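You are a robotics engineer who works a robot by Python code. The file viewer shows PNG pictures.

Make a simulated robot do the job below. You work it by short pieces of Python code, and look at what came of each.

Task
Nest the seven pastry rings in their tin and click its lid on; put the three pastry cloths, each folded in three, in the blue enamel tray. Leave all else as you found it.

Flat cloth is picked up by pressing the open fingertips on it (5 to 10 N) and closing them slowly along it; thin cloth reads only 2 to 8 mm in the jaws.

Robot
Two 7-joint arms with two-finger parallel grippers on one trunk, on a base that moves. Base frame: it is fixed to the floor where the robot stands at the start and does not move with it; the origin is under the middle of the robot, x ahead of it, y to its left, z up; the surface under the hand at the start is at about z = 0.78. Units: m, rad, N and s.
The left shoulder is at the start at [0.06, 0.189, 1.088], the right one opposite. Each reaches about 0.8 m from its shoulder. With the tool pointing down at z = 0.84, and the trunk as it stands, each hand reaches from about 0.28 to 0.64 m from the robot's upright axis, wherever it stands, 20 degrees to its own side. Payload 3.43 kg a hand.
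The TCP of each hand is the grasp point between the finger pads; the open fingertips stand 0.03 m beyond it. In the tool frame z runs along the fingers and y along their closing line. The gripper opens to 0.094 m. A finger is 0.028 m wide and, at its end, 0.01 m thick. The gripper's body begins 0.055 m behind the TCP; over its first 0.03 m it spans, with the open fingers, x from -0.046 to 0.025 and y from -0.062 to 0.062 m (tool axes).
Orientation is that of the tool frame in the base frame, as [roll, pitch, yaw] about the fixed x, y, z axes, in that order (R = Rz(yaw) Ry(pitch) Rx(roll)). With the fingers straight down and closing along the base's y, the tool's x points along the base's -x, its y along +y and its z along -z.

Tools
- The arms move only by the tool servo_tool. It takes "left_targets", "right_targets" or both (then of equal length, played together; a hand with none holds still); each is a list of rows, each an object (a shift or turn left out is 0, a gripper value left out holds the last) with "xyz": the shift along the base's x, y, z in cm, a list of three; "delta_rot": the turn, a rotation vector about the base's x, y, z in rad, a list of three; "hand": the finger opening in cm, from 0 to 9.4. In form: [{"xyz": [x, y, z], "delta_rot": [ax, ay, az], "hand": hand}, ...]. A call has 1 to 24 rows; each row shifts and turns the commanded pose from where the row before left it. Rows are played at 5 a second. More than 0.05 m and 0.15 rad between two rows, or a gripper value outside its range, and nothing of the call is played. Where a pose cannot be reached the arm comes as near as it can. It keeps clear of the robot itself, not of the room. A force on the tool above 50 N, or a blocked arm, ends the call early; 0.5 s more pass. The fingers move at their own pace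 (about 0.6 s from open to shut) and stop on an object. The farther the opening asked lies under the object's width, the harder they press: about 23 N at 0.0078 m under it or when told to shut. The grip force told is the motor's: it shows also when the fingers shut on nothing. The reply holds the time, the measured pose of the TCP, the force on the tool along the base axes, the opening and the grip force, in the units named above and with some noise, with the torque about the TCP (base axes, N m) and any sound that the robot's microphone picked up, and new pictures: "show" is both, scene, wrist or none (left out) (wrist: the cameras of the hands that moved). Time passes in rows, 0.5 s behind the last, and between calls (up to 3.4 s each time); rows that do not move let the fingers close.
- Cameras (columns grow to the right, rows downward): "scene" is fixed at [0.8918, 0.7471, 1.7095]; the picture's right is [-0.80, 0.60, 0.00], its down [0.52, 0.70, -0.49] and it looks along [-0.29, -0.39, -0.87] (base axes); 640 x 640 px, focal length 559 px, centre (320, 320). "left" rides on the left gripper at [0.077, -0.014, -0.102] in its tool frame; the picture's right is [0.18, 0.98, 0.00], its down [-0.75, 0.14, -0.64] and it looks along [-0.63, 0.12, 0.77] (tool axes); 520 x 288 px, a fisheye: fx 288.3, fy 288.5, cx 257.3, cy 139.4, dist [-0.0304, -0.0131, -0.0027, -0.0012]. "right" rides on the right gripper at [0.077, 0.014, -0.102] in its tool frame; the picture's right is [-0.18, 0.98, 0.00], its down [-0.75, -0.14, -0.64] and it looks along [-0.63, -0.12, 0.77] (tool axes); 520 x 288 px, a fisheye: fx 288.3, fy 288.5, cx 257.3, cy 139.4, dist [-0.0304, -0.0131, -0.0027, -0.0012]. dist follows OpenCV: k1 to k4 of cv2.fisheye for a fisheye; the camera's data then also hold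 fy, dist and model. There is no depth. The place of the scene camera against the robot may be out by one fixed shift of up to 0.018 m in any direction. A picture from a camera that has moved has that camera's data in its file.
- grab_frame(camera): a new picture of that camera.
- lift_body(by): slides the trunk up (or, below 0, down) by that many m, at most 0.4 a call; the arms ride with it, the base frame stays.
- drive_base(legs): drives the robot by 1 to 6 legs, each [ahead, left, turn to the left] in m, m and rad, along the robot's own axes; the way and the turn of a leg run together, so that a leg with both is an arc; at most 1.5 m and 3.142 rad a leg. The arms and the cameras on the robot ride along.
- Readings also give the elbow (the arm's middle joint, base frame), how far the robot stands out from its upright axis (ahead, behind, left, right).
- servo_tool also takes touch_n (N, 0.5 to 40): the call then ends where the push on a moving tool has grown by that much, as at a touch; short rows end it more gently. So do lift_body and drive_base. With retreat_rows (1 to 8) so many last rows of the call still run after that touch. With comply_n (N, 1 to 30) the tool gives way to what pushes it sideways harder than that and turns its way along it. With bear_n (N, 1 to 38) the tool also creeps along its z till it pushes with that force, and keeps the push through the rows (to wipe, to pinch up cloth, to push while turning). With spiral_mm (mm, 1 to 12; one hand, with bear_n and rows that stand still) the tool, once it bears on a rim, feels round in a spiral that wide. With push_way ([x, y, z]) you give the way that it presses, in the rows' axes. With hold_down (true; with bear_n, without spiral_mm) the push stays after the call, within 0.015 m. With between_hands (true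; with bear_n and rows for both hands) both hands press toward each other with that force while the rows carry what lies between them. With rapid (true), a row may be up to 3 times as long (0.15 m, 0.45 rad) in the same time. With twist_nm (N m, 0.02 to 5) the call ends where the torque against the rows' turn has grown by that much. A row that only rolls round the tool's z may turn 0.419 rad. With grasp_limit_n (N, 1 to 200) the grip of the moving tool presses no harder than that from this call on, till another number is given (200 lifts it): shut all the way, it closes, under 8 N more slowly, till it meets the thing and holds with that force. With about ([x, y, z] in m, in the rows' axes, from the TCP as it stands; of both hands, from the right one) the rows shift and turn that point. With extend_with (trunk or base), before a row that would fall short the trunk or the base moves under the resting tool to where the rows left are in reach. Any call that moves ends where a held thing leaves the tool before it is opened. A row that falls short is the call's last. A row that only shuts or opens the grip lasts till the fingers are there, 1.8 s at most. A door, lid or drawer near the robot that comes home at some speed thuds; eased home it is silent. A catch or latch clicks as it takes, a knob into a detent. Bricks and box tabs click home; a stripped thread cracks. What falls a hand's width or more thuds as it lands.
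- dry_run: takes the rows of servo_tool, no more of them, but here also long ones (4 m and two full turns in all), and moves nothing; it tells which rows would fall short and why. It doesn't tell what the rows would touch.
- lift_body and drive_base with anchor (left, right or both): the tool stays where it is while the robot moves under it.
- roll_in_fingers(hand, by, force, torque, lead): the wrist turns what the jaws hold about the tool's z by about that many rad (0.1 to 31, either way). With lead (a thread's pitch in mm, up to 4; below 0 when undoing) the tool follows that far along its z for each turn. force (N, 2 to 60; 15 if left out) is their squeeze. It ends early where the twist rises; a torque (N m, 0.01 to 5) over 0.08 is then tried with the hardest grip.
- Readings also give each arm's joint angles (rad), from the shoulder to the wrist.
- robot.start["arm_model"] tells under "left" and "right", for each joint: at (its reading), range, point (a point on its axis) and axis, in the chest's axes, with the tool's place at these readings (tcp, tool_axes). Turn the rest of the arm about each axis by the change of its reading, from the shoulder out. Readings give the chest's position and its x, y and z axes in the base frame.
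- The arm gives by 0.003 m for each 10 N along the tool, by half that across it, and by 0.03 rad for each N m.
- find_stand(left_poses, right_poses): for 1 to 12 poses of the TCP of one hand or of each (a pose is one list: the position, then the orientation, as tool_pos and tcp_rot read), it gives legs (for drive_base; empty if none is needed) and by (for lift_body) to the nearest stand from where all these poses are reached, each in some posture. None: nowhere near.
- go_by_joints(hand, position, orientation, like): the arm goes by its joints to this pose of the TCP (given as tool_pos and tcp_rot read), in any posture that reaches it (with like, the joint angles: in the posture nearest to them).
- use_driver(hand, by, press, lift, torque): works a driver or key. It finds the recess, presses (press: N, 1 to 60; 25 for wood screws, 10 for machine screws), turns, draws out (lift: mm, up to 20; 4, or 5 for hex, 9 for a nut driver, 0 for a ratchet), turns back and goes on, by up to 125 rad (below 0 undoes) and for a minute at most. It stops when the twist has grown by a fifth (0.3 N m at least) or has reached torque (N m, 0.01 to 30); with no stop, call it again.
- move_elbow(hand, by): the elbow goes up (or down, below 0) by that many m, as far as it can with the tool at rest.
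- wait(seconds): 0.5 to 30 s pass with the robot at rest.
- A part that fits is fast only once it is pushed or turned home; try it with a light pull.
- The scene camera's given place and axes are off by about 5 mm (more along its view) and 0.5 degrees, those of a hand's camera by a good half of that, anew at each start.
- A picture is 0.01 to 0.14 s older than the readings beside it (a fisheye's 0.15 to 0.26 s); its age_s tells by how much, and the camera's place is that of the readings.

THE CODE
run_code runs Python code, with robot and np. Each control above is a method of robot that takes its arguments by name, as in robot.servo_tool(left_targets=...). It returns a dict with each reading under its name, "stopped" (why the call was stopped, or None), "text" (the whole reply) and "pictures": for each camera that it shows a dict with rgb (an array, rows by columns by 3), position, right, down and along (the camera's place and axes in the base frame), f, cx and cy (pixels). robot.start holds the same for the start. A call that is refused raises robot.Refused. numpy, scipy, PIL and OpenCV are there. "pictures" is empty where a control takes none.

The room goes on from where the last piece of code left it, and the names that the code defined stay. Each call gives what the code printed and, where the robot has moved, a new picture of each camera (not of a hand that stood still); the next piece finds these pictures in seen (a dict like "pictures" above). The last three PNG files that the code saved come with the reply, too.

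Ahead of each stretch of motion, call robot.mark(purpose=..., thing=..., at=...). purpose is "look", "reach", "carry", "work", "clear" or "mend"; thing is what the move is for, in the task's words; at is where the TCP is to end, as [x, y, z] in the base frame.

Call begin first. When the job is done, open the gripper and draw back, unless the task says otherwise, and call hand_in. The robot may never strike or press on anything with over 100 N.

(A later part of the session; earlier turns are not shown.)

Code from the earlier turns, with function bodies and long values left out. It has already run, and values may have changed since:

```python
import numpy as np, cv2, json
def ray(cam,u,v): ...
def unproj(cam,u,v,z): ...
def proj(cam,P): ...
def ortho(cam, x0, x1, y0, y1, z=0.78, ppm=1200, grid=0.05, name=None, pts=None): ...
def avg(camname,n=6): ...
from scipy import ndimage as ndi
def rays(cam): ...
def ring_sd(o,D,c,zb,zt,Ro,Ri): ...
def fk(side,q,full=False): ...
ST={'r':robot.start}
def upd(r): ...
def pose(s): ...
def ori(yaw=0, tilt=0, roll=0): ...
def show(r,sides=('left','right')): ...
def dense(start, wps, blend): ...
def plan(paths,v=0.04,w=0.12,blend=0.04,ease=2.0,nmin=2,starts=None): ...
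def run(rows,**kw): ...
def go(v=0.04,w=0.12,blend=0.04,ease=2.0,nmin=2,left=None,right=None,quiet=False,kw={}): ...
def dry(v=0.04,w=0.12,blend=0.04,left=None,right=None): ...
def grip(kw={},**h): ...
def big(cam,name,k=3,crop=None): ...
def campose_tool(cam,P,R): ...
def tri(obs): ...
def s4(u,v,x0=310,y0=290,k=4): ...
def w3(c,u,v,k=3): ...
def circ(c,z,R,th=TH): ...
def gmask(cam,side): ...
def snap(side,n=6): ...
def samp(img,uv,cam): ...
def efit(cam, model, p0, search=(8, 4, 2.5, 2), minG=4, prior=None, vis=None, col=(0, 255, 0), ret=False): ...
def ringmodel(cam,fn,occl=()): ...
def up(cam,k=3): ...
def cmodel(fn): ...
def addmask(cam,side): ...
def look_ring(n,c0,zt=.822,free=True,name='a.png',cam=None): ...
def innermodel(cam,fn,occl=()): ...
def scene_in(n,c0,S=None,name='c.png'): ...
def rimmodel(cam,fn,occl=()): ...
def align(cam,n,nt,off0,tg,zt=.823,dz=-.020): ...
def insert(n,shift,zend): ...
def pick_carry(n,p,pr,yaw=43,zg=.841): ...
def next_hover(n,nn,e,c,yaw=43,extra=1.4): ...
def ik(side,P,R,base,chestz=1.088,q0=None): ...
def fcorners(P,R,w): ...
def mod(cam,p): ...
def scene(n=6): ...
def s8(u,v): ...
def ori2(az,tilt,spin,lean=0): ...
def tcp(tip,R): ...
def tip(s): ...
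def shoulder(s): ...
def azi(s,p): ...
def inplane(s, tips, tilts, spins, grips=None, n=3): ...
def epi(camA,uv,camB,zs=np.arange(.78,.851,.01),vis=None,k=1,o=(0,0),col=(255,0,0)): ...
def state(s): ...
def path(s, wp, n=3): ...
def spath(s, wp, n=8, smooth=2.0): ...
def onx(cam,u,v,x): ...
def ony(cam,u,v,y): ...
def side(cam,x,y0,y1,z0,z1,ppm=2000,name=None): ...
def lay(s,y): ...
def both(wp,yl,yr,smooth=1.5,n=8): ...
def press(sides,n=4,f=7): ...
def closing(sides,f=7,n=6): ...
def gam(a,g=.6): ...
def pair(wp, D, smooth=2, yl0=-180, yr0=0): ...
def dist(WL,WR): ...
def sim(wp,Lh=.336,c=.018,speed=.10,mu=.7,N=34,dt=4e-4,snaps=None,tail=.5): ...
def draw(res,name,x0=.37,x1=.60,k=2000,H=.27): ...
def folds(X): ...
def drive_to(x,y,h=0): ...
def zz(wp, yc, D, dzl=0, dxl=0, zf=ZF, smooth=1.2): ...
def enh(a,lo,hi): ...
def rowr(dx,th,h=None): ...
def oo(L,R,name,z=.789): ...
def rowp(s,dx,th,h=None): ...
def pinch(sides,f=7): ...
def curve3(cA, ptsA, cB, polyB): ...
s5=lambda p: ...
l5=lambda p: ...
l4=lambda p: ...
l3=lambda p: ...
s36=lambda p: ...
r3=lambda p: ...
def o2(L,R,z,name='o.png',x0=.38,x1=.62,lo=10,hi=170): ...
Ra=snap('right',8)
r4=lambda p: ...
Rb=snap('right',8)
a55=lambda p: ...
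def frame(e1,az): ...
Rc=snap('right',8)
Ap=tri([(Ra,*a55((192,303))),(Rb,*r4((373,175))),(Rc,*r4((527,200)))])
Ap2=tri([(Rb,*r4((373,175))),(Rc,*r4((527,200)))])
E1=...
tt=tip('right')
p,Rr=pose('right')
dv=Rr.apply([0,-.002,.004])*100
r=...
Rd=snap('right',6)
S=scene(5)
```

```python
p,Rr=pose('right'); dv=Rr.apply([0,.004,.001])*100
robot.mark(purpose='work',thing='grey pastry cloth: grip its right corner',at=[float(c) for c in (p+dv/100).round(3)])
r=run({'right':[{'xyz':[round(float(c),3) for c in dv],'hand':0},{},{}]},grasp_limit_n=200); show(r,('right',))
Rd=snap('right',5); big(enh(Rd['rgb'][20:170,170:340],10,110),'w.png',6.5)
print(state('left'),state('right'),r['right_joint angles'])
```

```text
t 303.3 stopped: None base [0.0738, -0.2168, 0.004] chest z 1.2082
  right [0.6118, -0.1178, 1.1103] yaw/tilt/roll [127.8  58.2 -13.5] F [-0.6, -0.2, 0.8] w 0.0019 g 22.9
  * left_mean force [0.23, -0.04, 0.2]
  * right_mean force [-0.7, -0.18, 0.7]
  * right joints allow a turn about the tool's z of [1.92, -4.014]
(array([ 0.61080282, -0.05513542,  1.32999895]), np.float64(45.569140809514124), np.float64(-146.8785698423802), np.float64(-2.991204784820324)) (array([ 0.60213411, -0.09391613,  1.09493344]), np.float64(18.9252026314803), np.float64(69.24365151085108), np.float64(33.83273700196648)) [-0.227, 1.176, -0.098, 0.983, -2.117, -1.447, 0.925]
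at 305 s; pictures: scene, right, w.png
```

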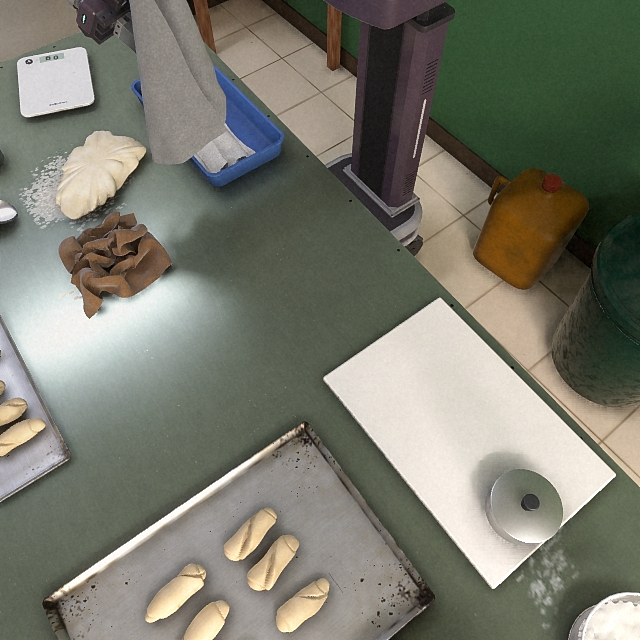

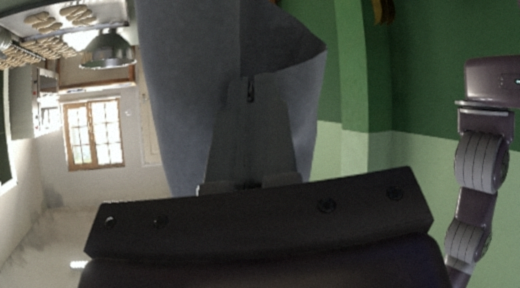

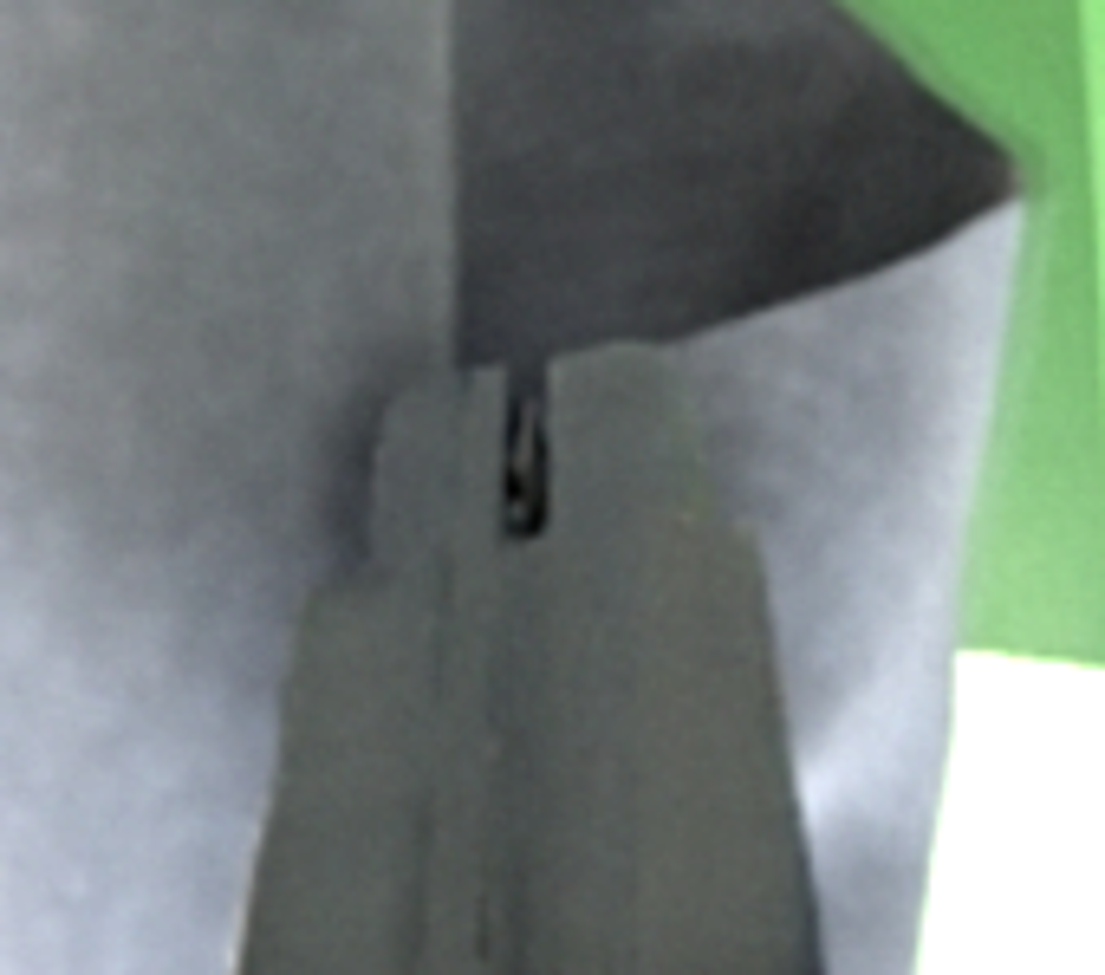

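```python
def smoothA(A,n=8,smooth=2.0):
    A=np.array(A,float); u=np.linspace(0,len(A)-1,(len(A)-1)*n+1); B=np.stack([np.interp(u,np.arange(len(A)),A[:,i]) for i in range(A.shape[1])],-1)
    k=min(int(4*smooth)+1,len(B)-1); E=np.vstack([2*B[0]-B[k:0:-1],B,2*B[-1]-B[-2:-k-2:-1]]); return ndi.gaussian_filter1d(E,smooth,axis=0,mode='nearest')[k:-k]
def gstate(s):
    # fingertip, tilt, heading of the tilt against the arm's plane, yaw
    t=tip(s); R=pose(s)[1]; z=R.apply([0,0,1]); tilt=np.degrees(np.arccos(-z[2])); hd=np.degrees(np.arctan2(z[1],z[0]))
    M=(ori2(hd,tilt,0).inv()*R).as_rotvec(); return np.r_[t,tilt,(hd-azi(s,t)+180)%360-180,hd-np.degrees(M[2])]
def gpath(s,wp,smooth=2.0,grip=None):
    B=smoothA([gstate(s)]+[np.r_[w[0],w[1],w[2],w[3]] for w in wp],smooth=smooth); W=[]
    for b in B[1:]:
        hd=azi(s,b[:3])+b[4]; R=ori2(hd,b[3],b[5]-hd); W.append((tcp(b[:3],R),R,grip))
    return W
g=gstate('right'); print(g,(ori2(azi('right',g[:3])+g[4],g[3],g[5]-azi('right',g[:3])-g[4])*pose('right')[1].inv()).magnitude()); print(gstate('left'))
WR=gpath('right',[([0.575,-0.135,1.115],61,38,78),([0.545,-0.175,1.14],60,0,52),([0.52,-0.27,1.19],42,0,66),([0.475,-0.362,1.21],18,0,90)])
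WL=gpath('left',[([0.605,-0.055,1.33],46,0,-147),([0.59,-0.058,1.32],43,0,-138),([0.55,-0.078,1.285],33,0,-116),([0.475,-0.118,1.21],18,0,-90)])
print([round(float(np.linalg.norm((a[0]+a[1].apply([0,0,.03]))-(b[0]+b[1].apply([0,0,.03])))),3) for a,b in zip(WL,WR)])
dry(left=WL,right=WR)
```

```text
[ 6.02134113e-01 -9.39161275e-02  1.09493344e+00  5.91882651e+01
  7.82006143e+01  1.20264408e+02] 4.163336342344336e-16
[ 6.10802822e-01 -5.51354222e-02  1.32999895e+00  4.55701825e+01
  4.88653539e-01 -1.49723783e+02]
[0.237, 0.236, 0.235, 0.234, 0.233, 0.232, 0.231, 0.23, 0.228, 0.227, 0.225, 0.224, 0.222, 0.221, 0.219, 0.217, 0.215, 0.213, 0.211, 0.21, 0.21, 0.211, 0.212, 0.214, 0.216, 0.218, 0.22, 0.224, 0.228, 0.232, 0.238, 0.244]
N 22 every row is in reach
at 305 s; pictures: scene
```

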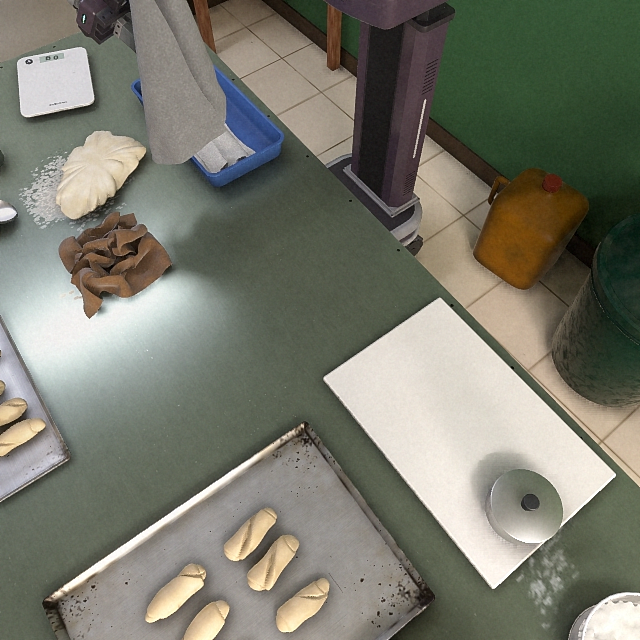

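```python
WR=gpath('right',[([0.575,-0.135,1.117],61,38,78),([0.545,-0.175,1.148],60,0,52),([0.52,-0.275,1.205],42,0,66),([0.475,-0.365,1.215],19,0,90)])
WL=gpath('left',[([0.605,-0.055,1.33],46,0,-147),([0.59,-0.058,1.325],43,0,-138),([0.55,-0.078,1.295],34,0,-116),([0.475,-0.117,1.215],19,0,-90)])
robot.mark(purpose='carry',thing='grey pastry cloth to the blue enamel tray',at=[0.465,-0.366,1.243])
r=go(left=WL,right=WR,blend=0,v=.022,w=.1,ease=3.5); print(r['right_joint angles'],r['left_joint angles'])
S=scene(2); S=scene(4); L=snap('left',4); R=snap('right',4)
big(enh(S['rgb'],20,190),'s.png',5.5,crop=(120,0,300,195))
big(enh(np.vstack([L['rgb'][0:190,80:380],R['rgb'][0:190,160:460]]),5,150),'w.png',3)
```

```text
rows 28
t 312.7 stopped: None base [0.0738, -0.2168, 0.004] chest z 1.2094
  left [0.4653, -0.1143, 1.243] yaw/tilt/roll [-90.9   4.3  18.8] F [0.1, 0.0, 0.5] w 0.0019 g 22.6
  right [0.4648, -0.366, 1.243] yaw/tilt/roll [ 90.1   2.3 -18.6] F [-0.1, 0.9, 0.0] w 0.0019 g 23.5
  * left joints allow a turn about the tool's z of [1.571, -4.189]
  * right joints allow a turn about the tool's z of [4.363, -1.571]
[-0.122, -0.056, -0.031, 2.129, 0.0, 0.771, -1.443] [-0.253, -0.136, 0.164, 2.0, -0.009, 0.778, -1.316]
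at 313 s; pictures: scene, right, left, s.png, w.png
```

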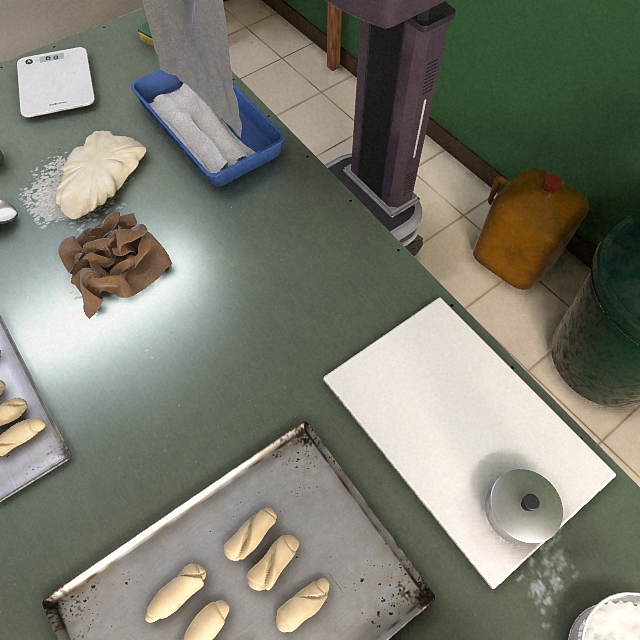

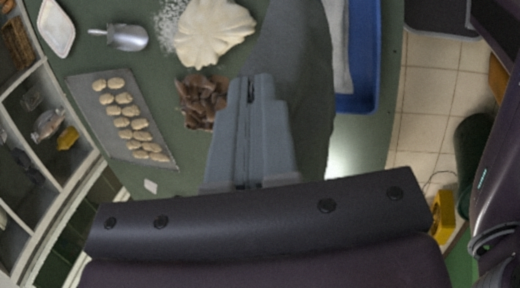

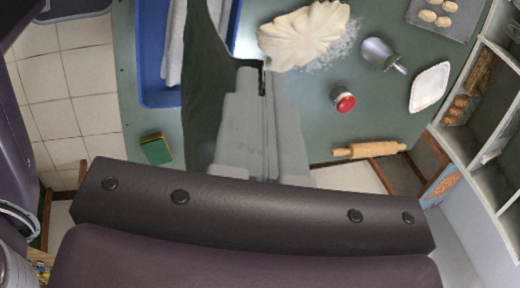

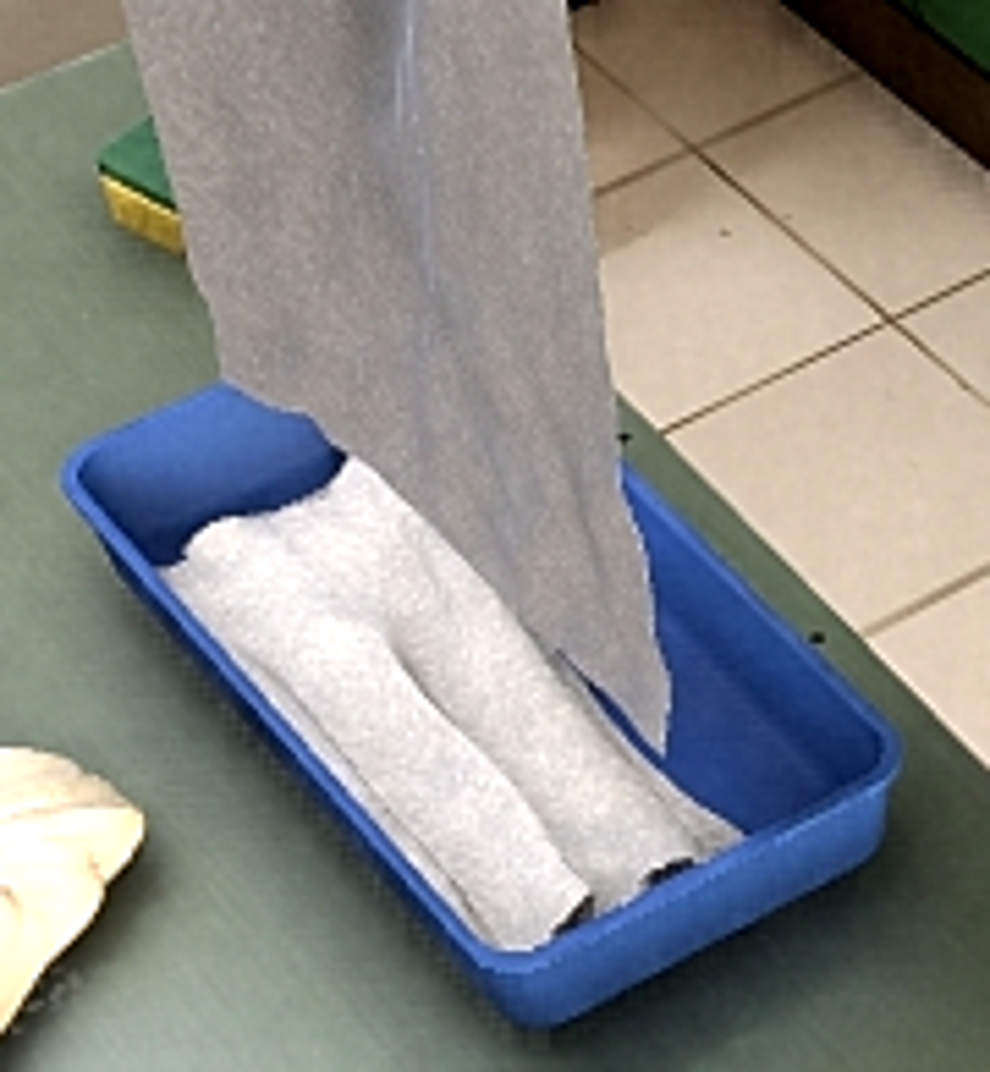

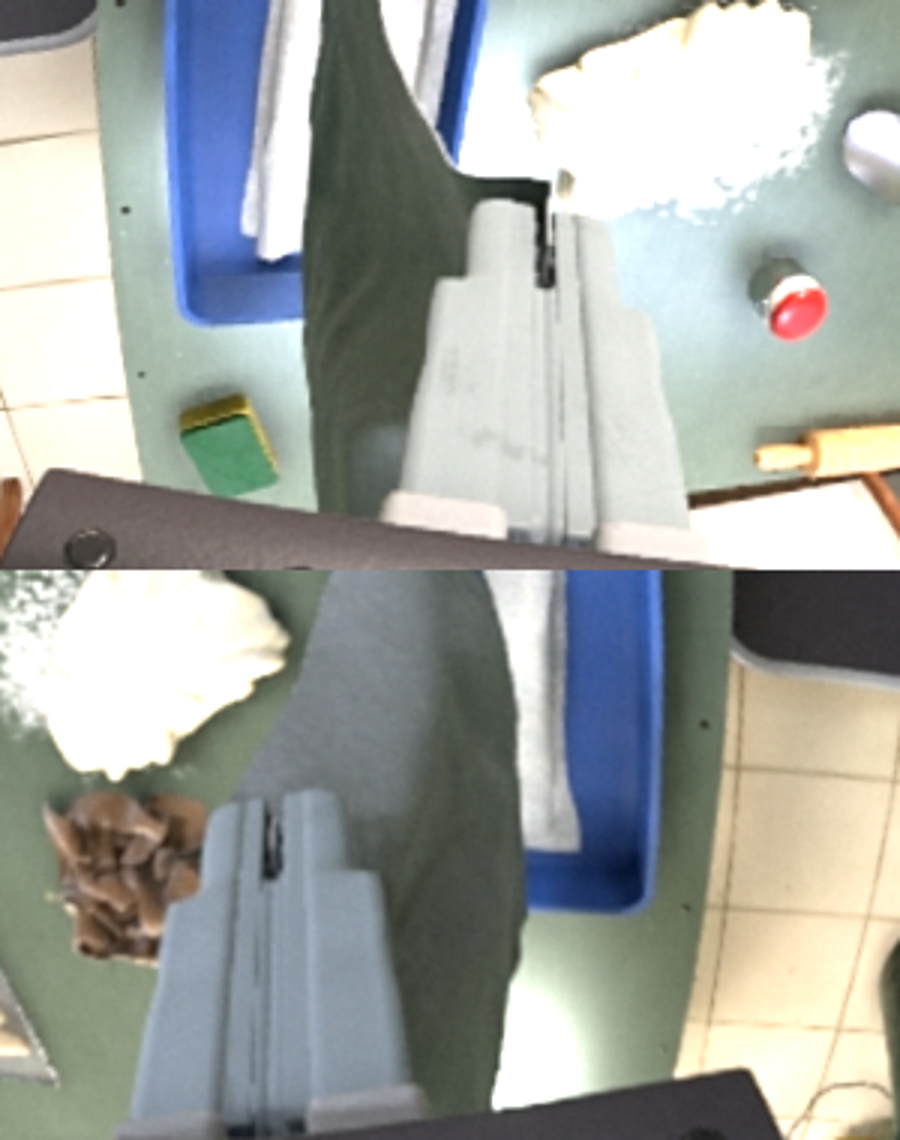

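```python
r=run({'left':[{'xyz':[0,.2,0]}]*3,'right':[{'xyz':[0,-.2,0]}]*3},touch_n=2); show(r,('left','right'))
S=scene(2); S=scene(5); L=snap('left',4); R=snap('right',4)
big(enh(S['rgb'],20,190),'s.png',5.5,crop=(120,0,300,195))
big(enh(np.vstack([L['rgb'][0:190,80:380],R['rgb'][0:190,160:460]]),5,120),'w.png',3)
print(tip('left'),tip('right'))
```

```text
t 314.2 stopped: None base [0.0738, -0.2168, 0.004] chest z 1.2094
  left [0.4656, -0.1089, 1.2429] yaw/tilt/roll [-91.    4.3  18.8] F [0.2, -1.1, 0.4] w 0.0019 g 22.8
  right [0.4652, -0.3723, 1.2431] yaw/tilt/roll [ 90.1   2.3 -18.7] F [0.0, 1.6, 0.1] w 0.0019 g 23.0
  * left joints allow a turn about the tool's z of [1.571, -4.363]
  * right joints allow a turn about the tool's z of [4.363, -1.396]
[ 0.47524194 -0.11119957  1.2145849 ] [ 0.47482242 -0.37111806  1.21470965]
at 315 s; pictures: scene, right, left, s.png, w.png
```

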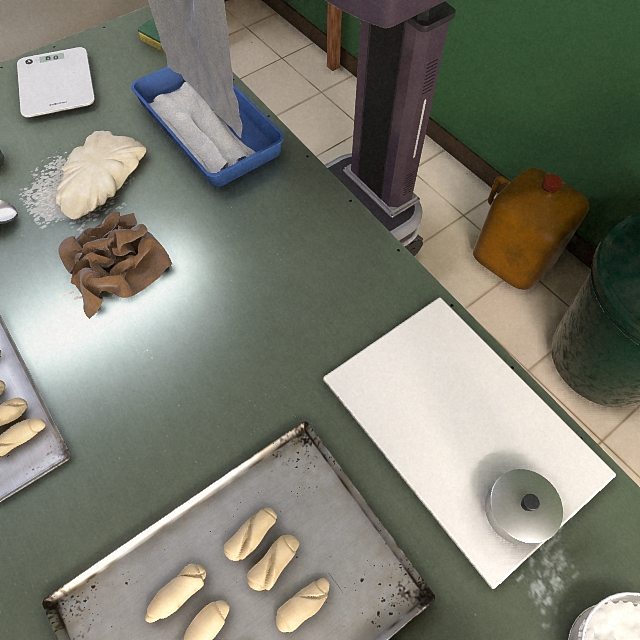

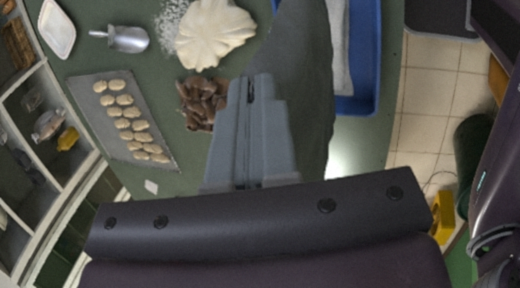

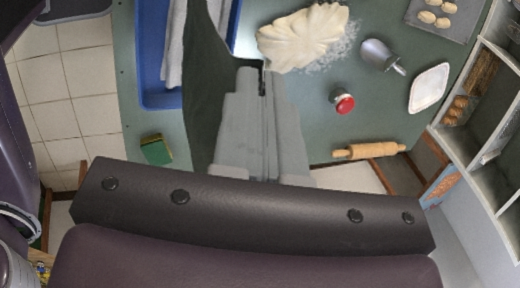

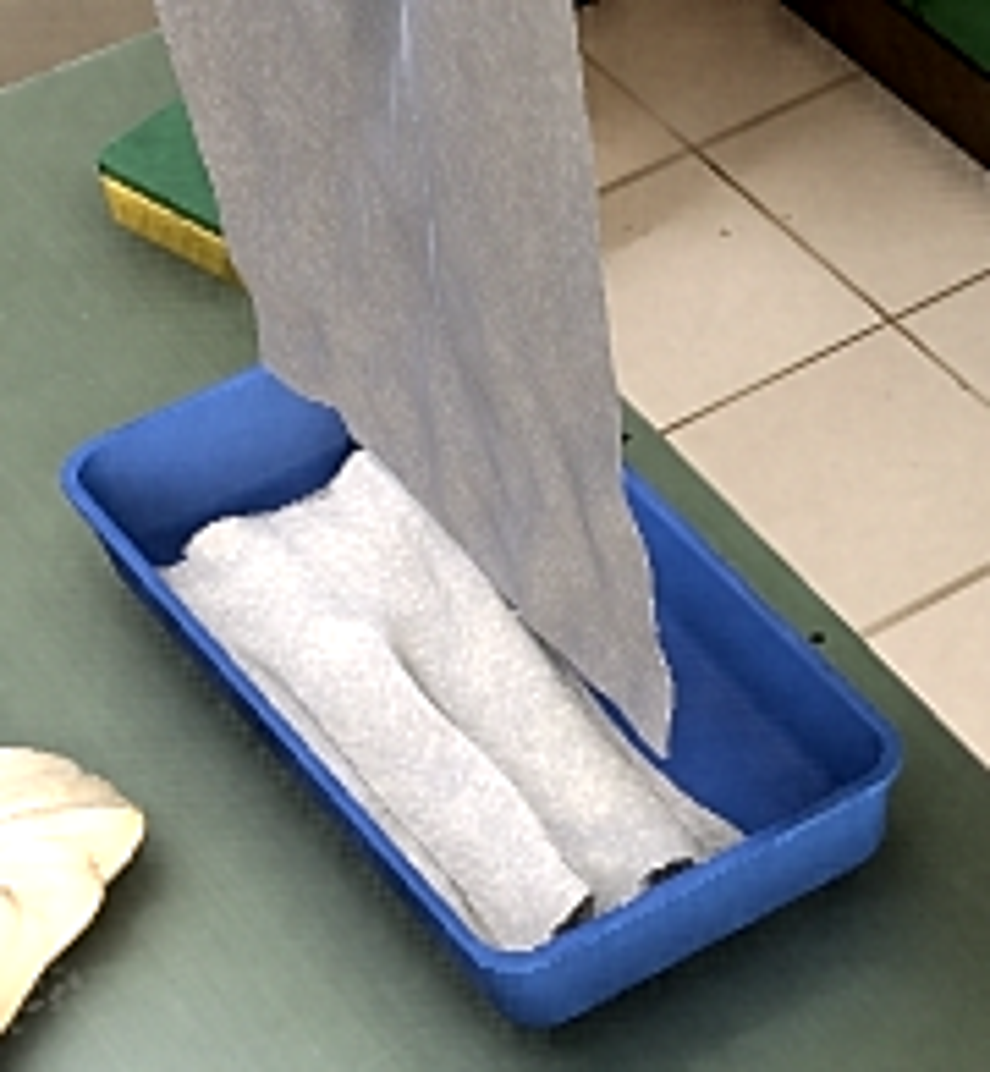

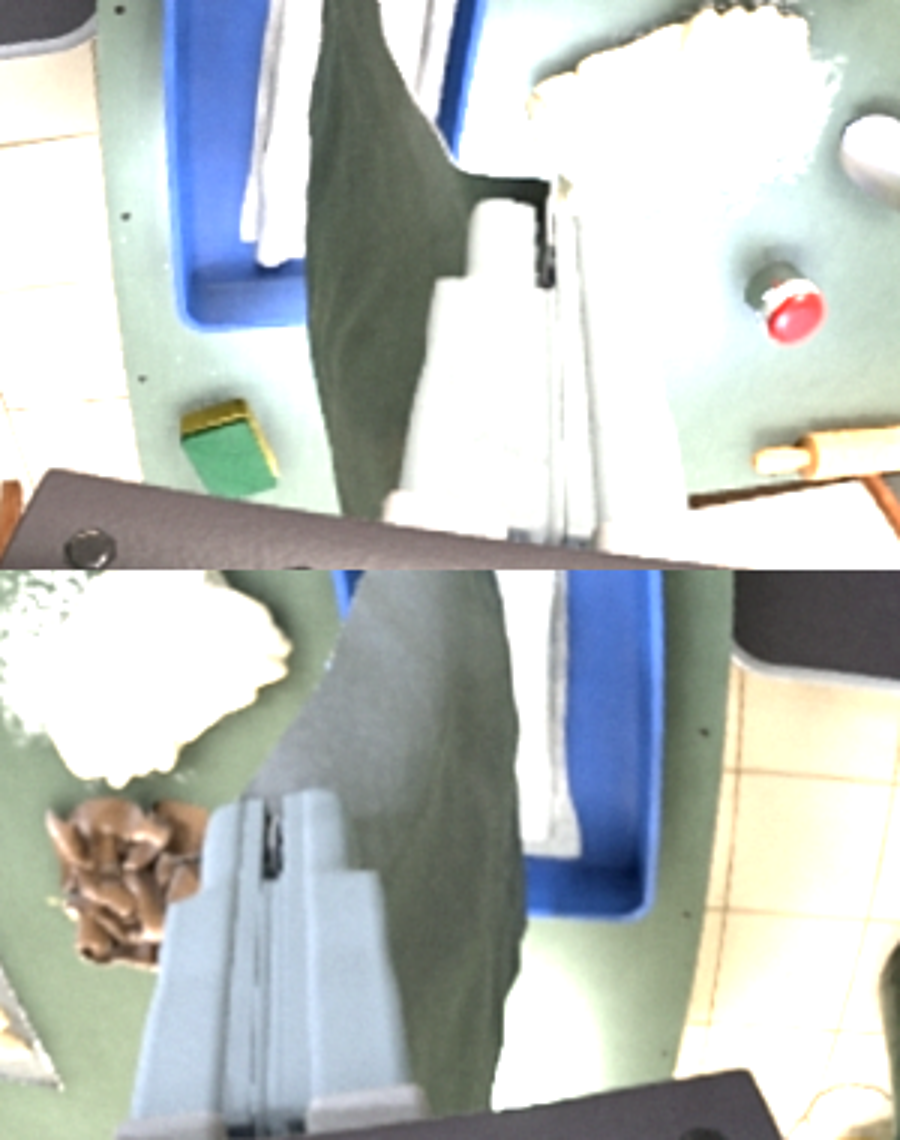

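```python
s55=lambda p:(120+p[0]/5.5,p[1]/5.5)
for z in (.858,.867): print(z,[unproj(S,*s55(p),z)[:2].round(3).tolist() for p in ((667,758),(590,680),(515,605),(440,520),(360,440),(335,408),(300,395),(262,365))])
print(tri([(S,*s55((667,758))),(R,160+527/3,(928-570)/3)]))
```

```text
0.858 [[0.475, -0.103], [0.475, -0.157], [0.476, -0.212], [0.473, -0.273], [0.474, -0.336], [0.472, -0.36], [0.479, -0.376], [0.482, -0.403]]
0.867 [[0.48, -0.094], [0.48, -0.147], [0.48, -0.201], [0.478, -0.262], [0.479, -0.324], [0.476, -0.348], [0.484, -0.364], [0.487, -0.391]]
(array([ 0.48009556, -0.08058352,  0.87908228]), [5.6, 5.6])
at 315 s; pictures: none, as the robot has not moved
```

```python
YC,D=-.241,.257
WL,WR=zz([(0.446,0.400,15),(0.435,0.370,12),(0.432,0.355,11),(0.450,0.343,10),(0.50,0.300,9),(0.555,0.251,8)],YC,D,zf=.79,dzl=-.007)
dry(left=WL,right=WR,v=.012)
robot.mark(purpose='work',thing='grey pastry cloth, folded in three into the tray',at=[0.551,-0.37,1.071])
r=go(left=WL,right=WR,blend=0,v=.0105,ease=3)
S=scene(5); L=snap('left',4); R=snap('right',4)
big(enh(S['rgb'],20,190),'s.png',5.5,crop=(120,0,300,195))
big(enh(np.vstack([L['rgb'][0:190,60:360],R['rgb'][0:190,160:460]]),5,150),'w.png',3)
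o2(L,R,.787)
```

```text
N 23 every row is in reach
rows 27
t 322.2 stopped: None base [0.0738, -0.2168, 0.004] chest z 1.2106
  left [0.5516, -0.1106, 1.0639] yaw/tilt/roll [-89.9   1.5   7.8] F [0.0, 0.0, 0.4] w 0.0019 g 23.5
  right [0.5508, -0.37, 1.0704] yaw/tilt/roll [90.3  1.  -8.2] F [-0.1, 0.6, 0.1] w 0.0019 g 22.5
  * left joints allow a turn about the tool's z of [1.571, -4.363]
  * right joints allow a turn about the tool's z of [4.363, -1.396]
at 323 s; pictures: scene, right, left, s.png, w.png, o.png
```

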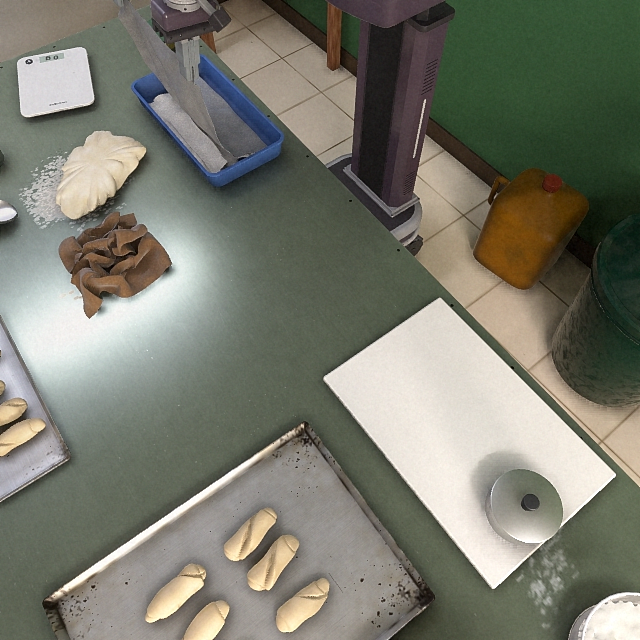

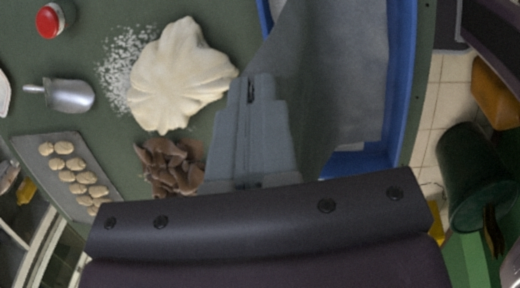

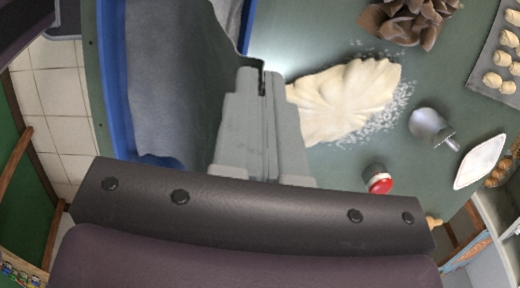

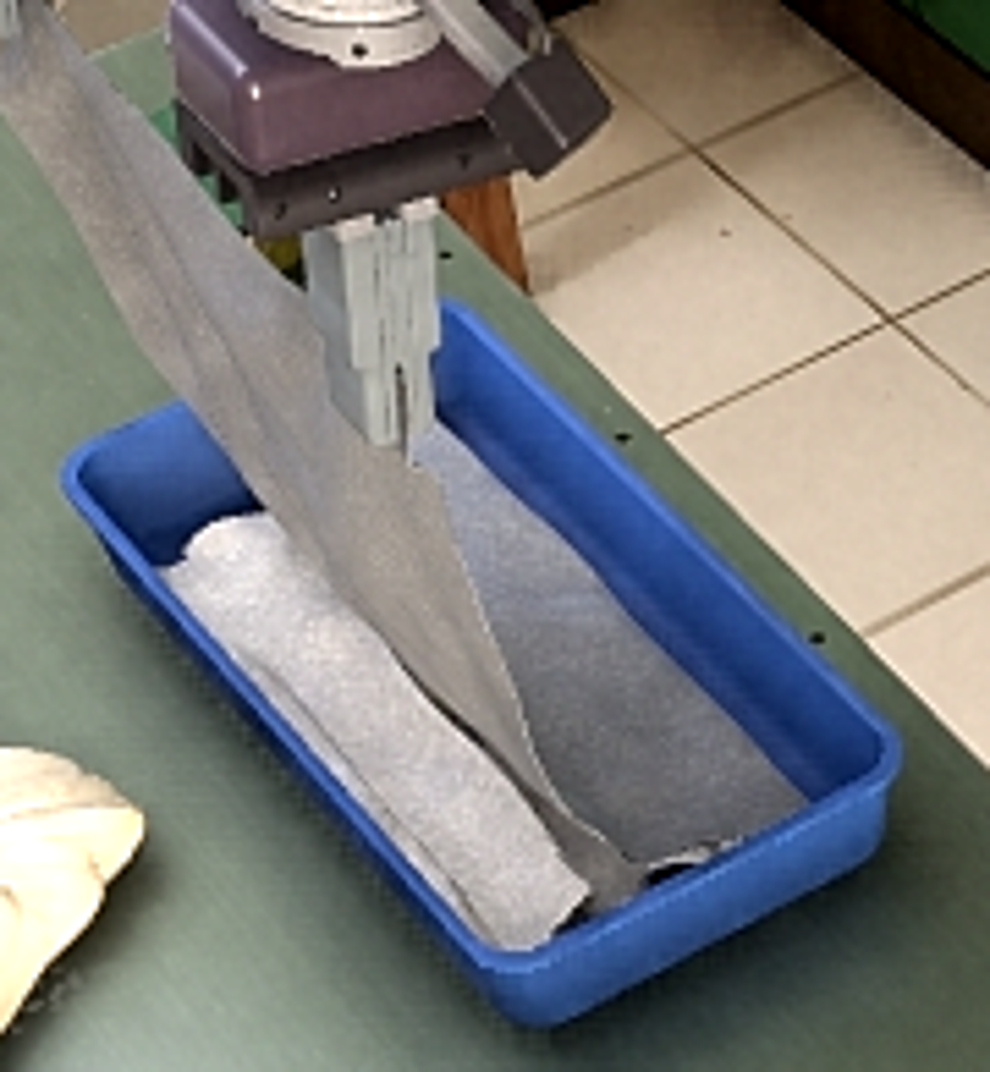

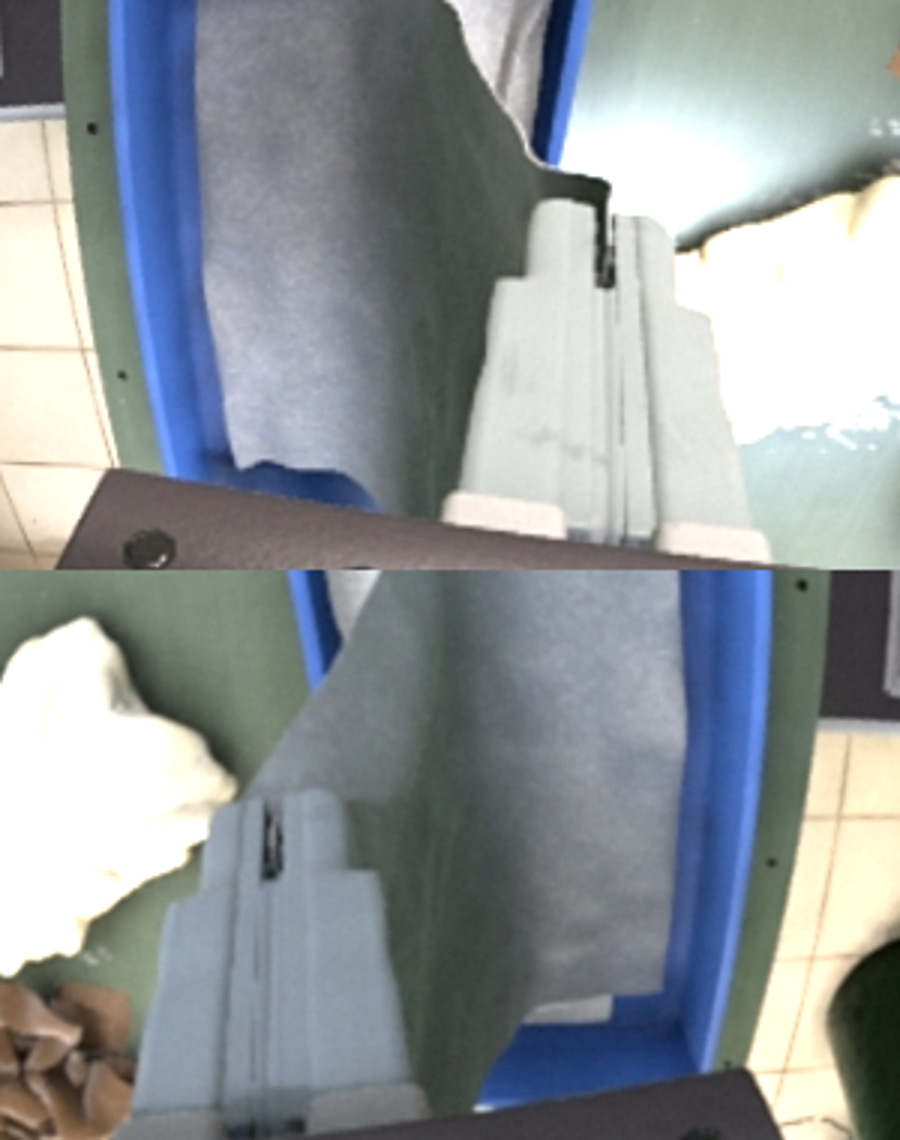

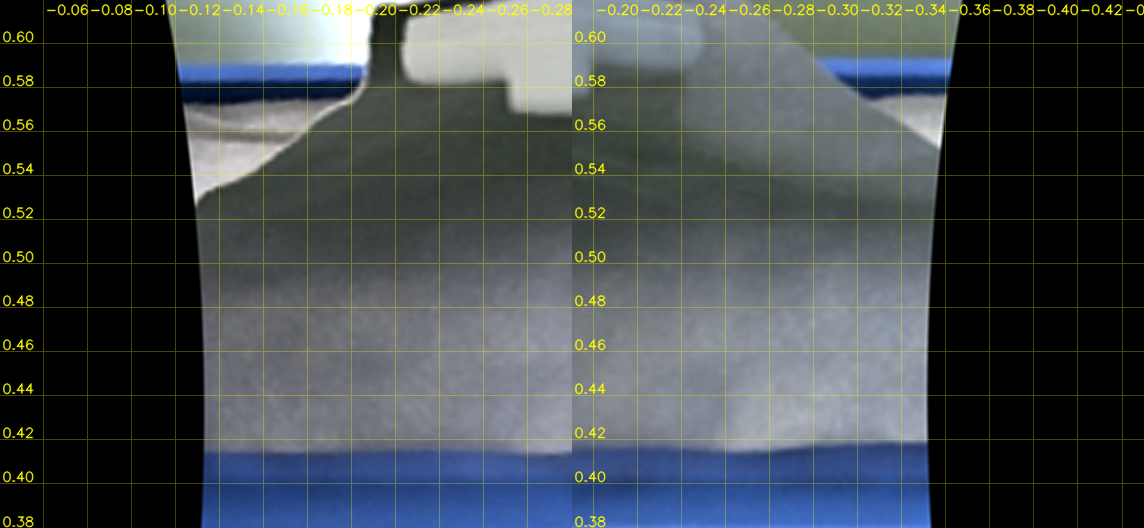

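```python
WL,WR=zz([(0.535,0.231,7),(0.473,0.177,5),(0.413,0.120,3)],YC,D,zf=.794,dzl=-.007)
dry(left=WL,right=WR,v=.013)
r=go(left=WL,right=WR,blend=0,v=.013,ease=2)
S=scene(5); L=snap('left',4); R=snap('right',4)
big(enh(S['rgb'],20,190),'s.png',5.5,crop=(120,15,300,195))
big(enh(np.vstack([L['rgb'][0:190,160:460],R['rgb'][0:190,60:360]]),5,150),'w.png',3)
o2(L,R,.80)
```

```text
N 17 every row is in reach
rows 17
t 326.5 stopped: None base [0.0738, -0.2168, 0.004] chest z 1.211
  left [0.4108, -0.112, 0.9374] yaw/tilt/roll [-89.8   0.9   2.7] F [0.3, -0.2, 0.1] w 0.0019 g 23.6
  right [0.4114, -0.3701, 0.9438] yaw/tilt/roll [90.   0.4 -2.8] F [-0.2, 0.6, 0.3] w 0.0019 g 22.6
  * left joints allow a turn about the tool's z of [4.538, -6.283]
  * right joints allow a turn about the tool's z of [6.283, -4.363]
at 327 s; pictures: scene, right, left, s.png, w.png, o.png
```

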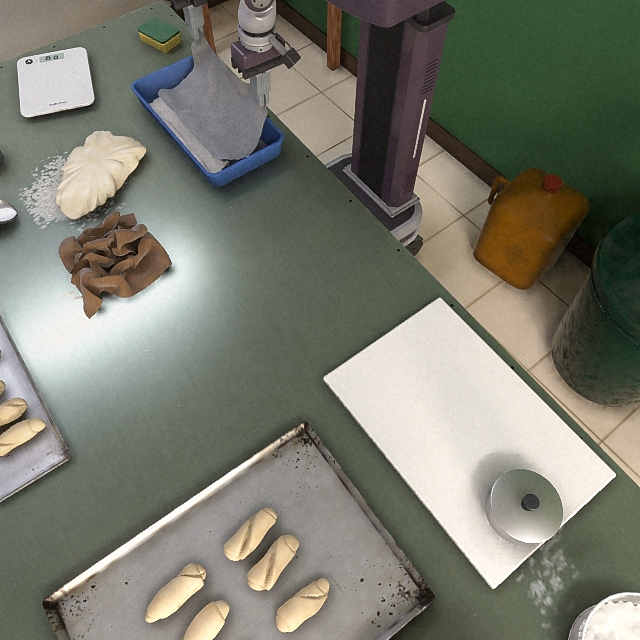

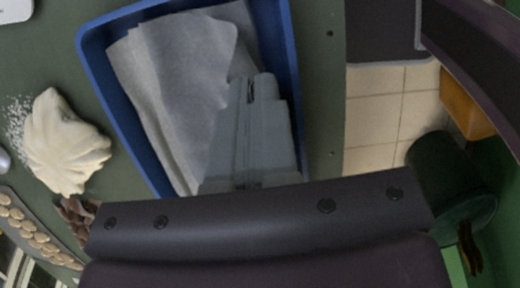

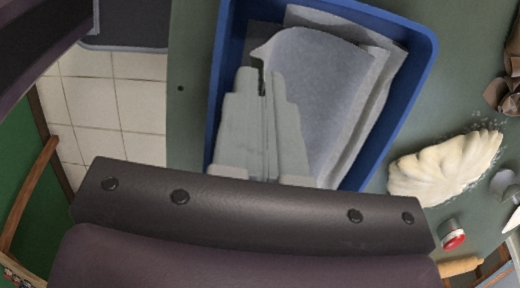

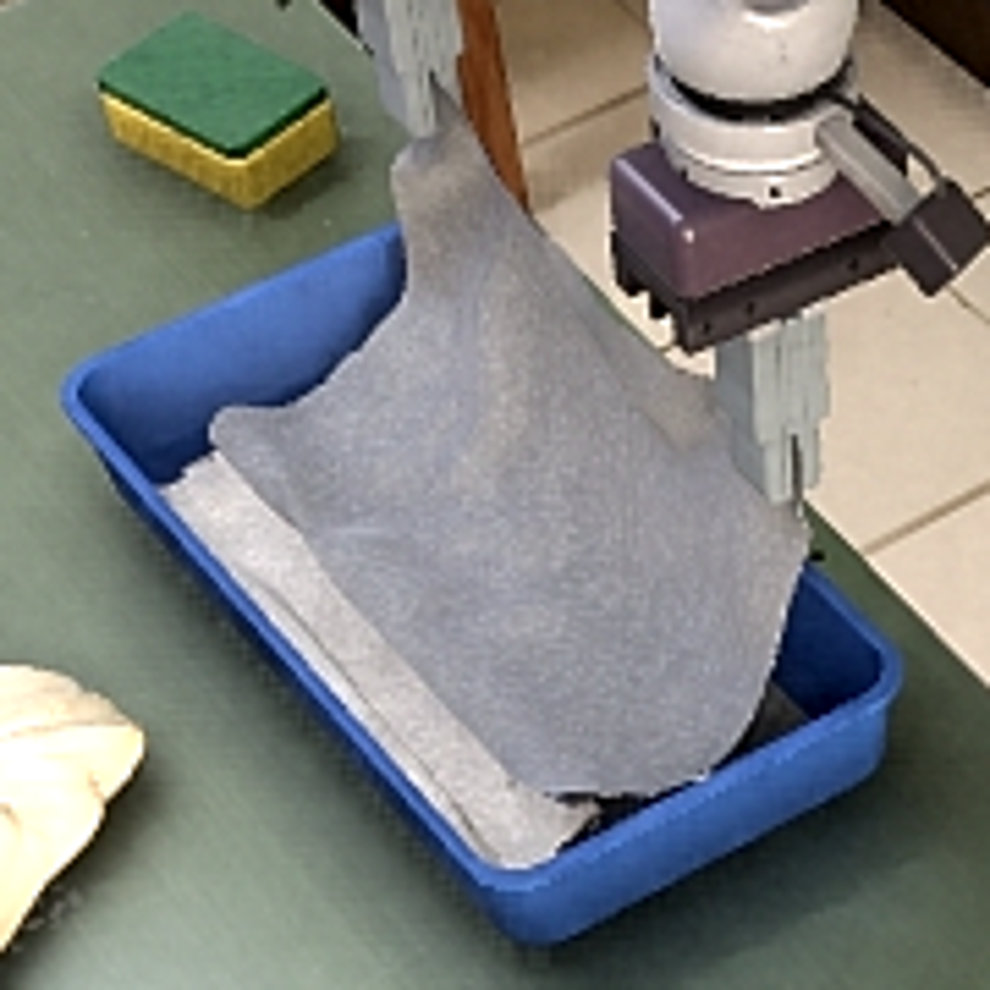

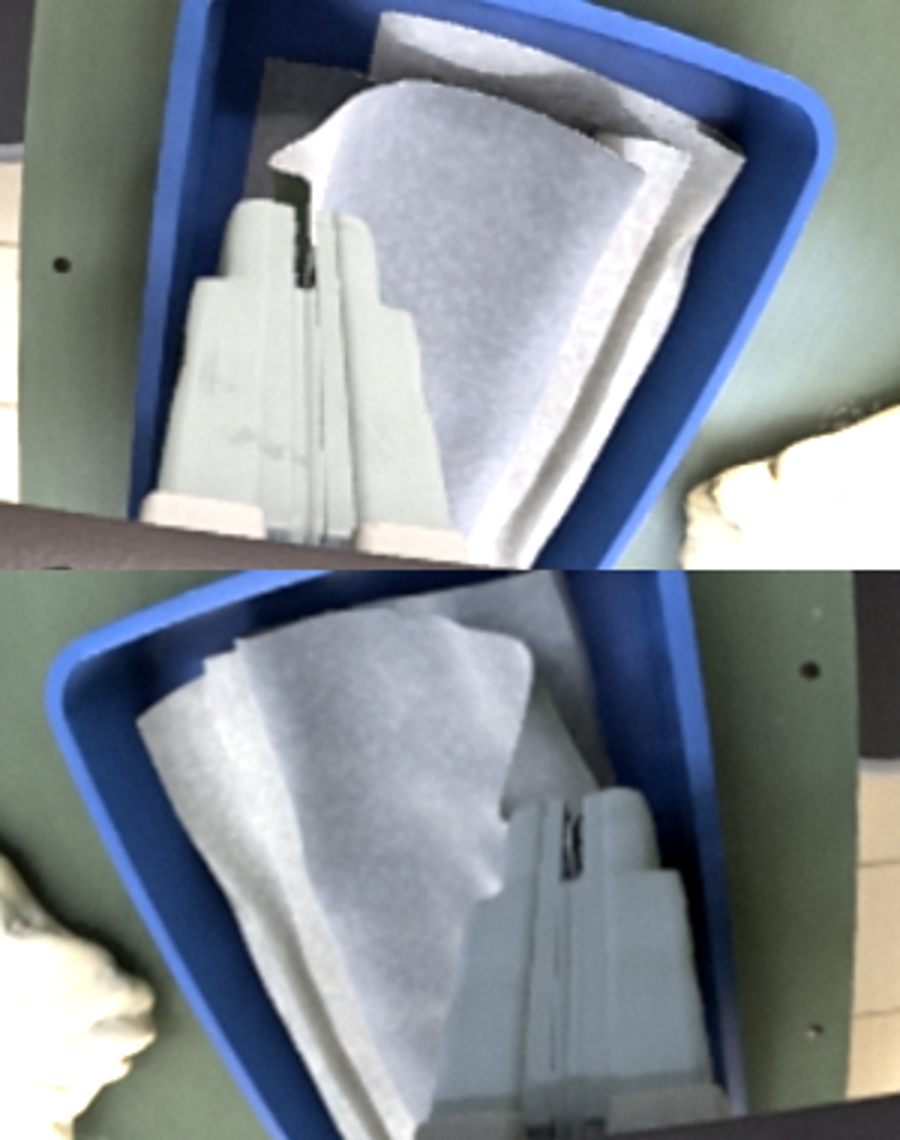

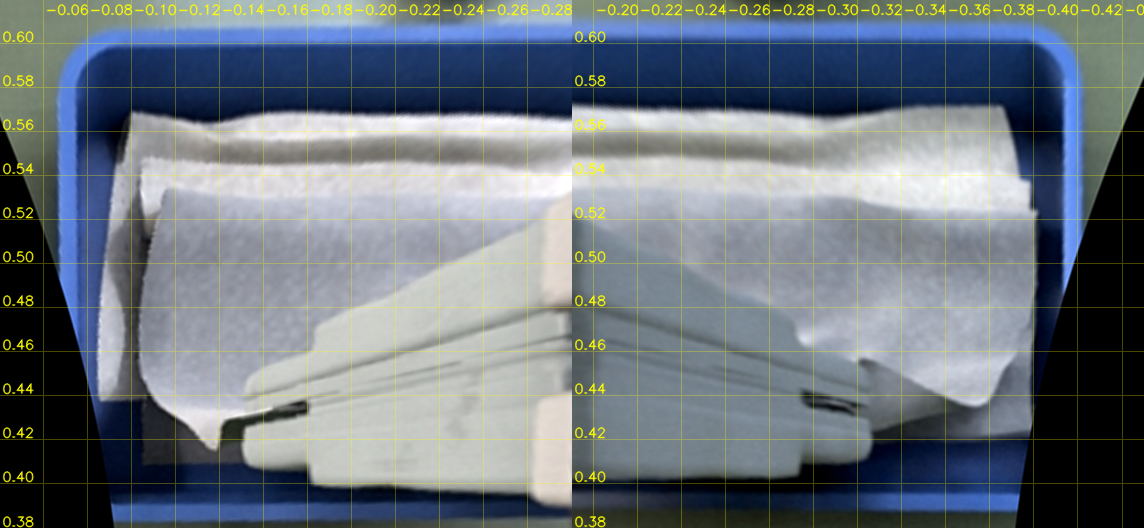

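```python
WL,WR=zz([(0.410,0.099,0,0),(0.452,0.068,-9,.5),(0.496,0.030,-24,1)],YC,D,zf=.794,dzl=-.007,dxl=-.006,smooth=2)
dry(left=WL,right=WR,v=.011)
r=go(left=WL,right=WR,blend=0,v=.011,w=.06,ease=2)
S=scene(5); L=snap('left',4); R=snap('right',4)
big(enh(S['rgb'],20,190),'s.png',5.5,crop=(120,15,300,195))
big(enh(np.vstack([L['rgb'][0:190,130:430],R['rgb'][0:190,90:390]]),5,150),'w.png',3)
o2(L,R,.797)
```

```text
N 15 every row is in reach
rows 15
t 330.2 stopped: None base [0.0738, -0.2168, 0.004] chest z 1.2156
  left [0.5023, -0.1153, 0.8505] yaw/tilt/roll [-91.4  -5.  -23.6] F [0.0, -0.6, 0.1] w 0.0019 g 23.1
  right [0.5085, -0.3676, 0.8511] yaw/tilt/roll [90.7 -2.6 23.6] F [0.0, 0.1, 0.4] w 0.0019 g 23.0
  * left joints allow a turn about the tool's z of [1.571, -4.363]
  * right joints allow a turn about the tool's z of [4.363, -1.396]
at 330 s; pictures: scene, right, left, s.png, w.png, o.png
```

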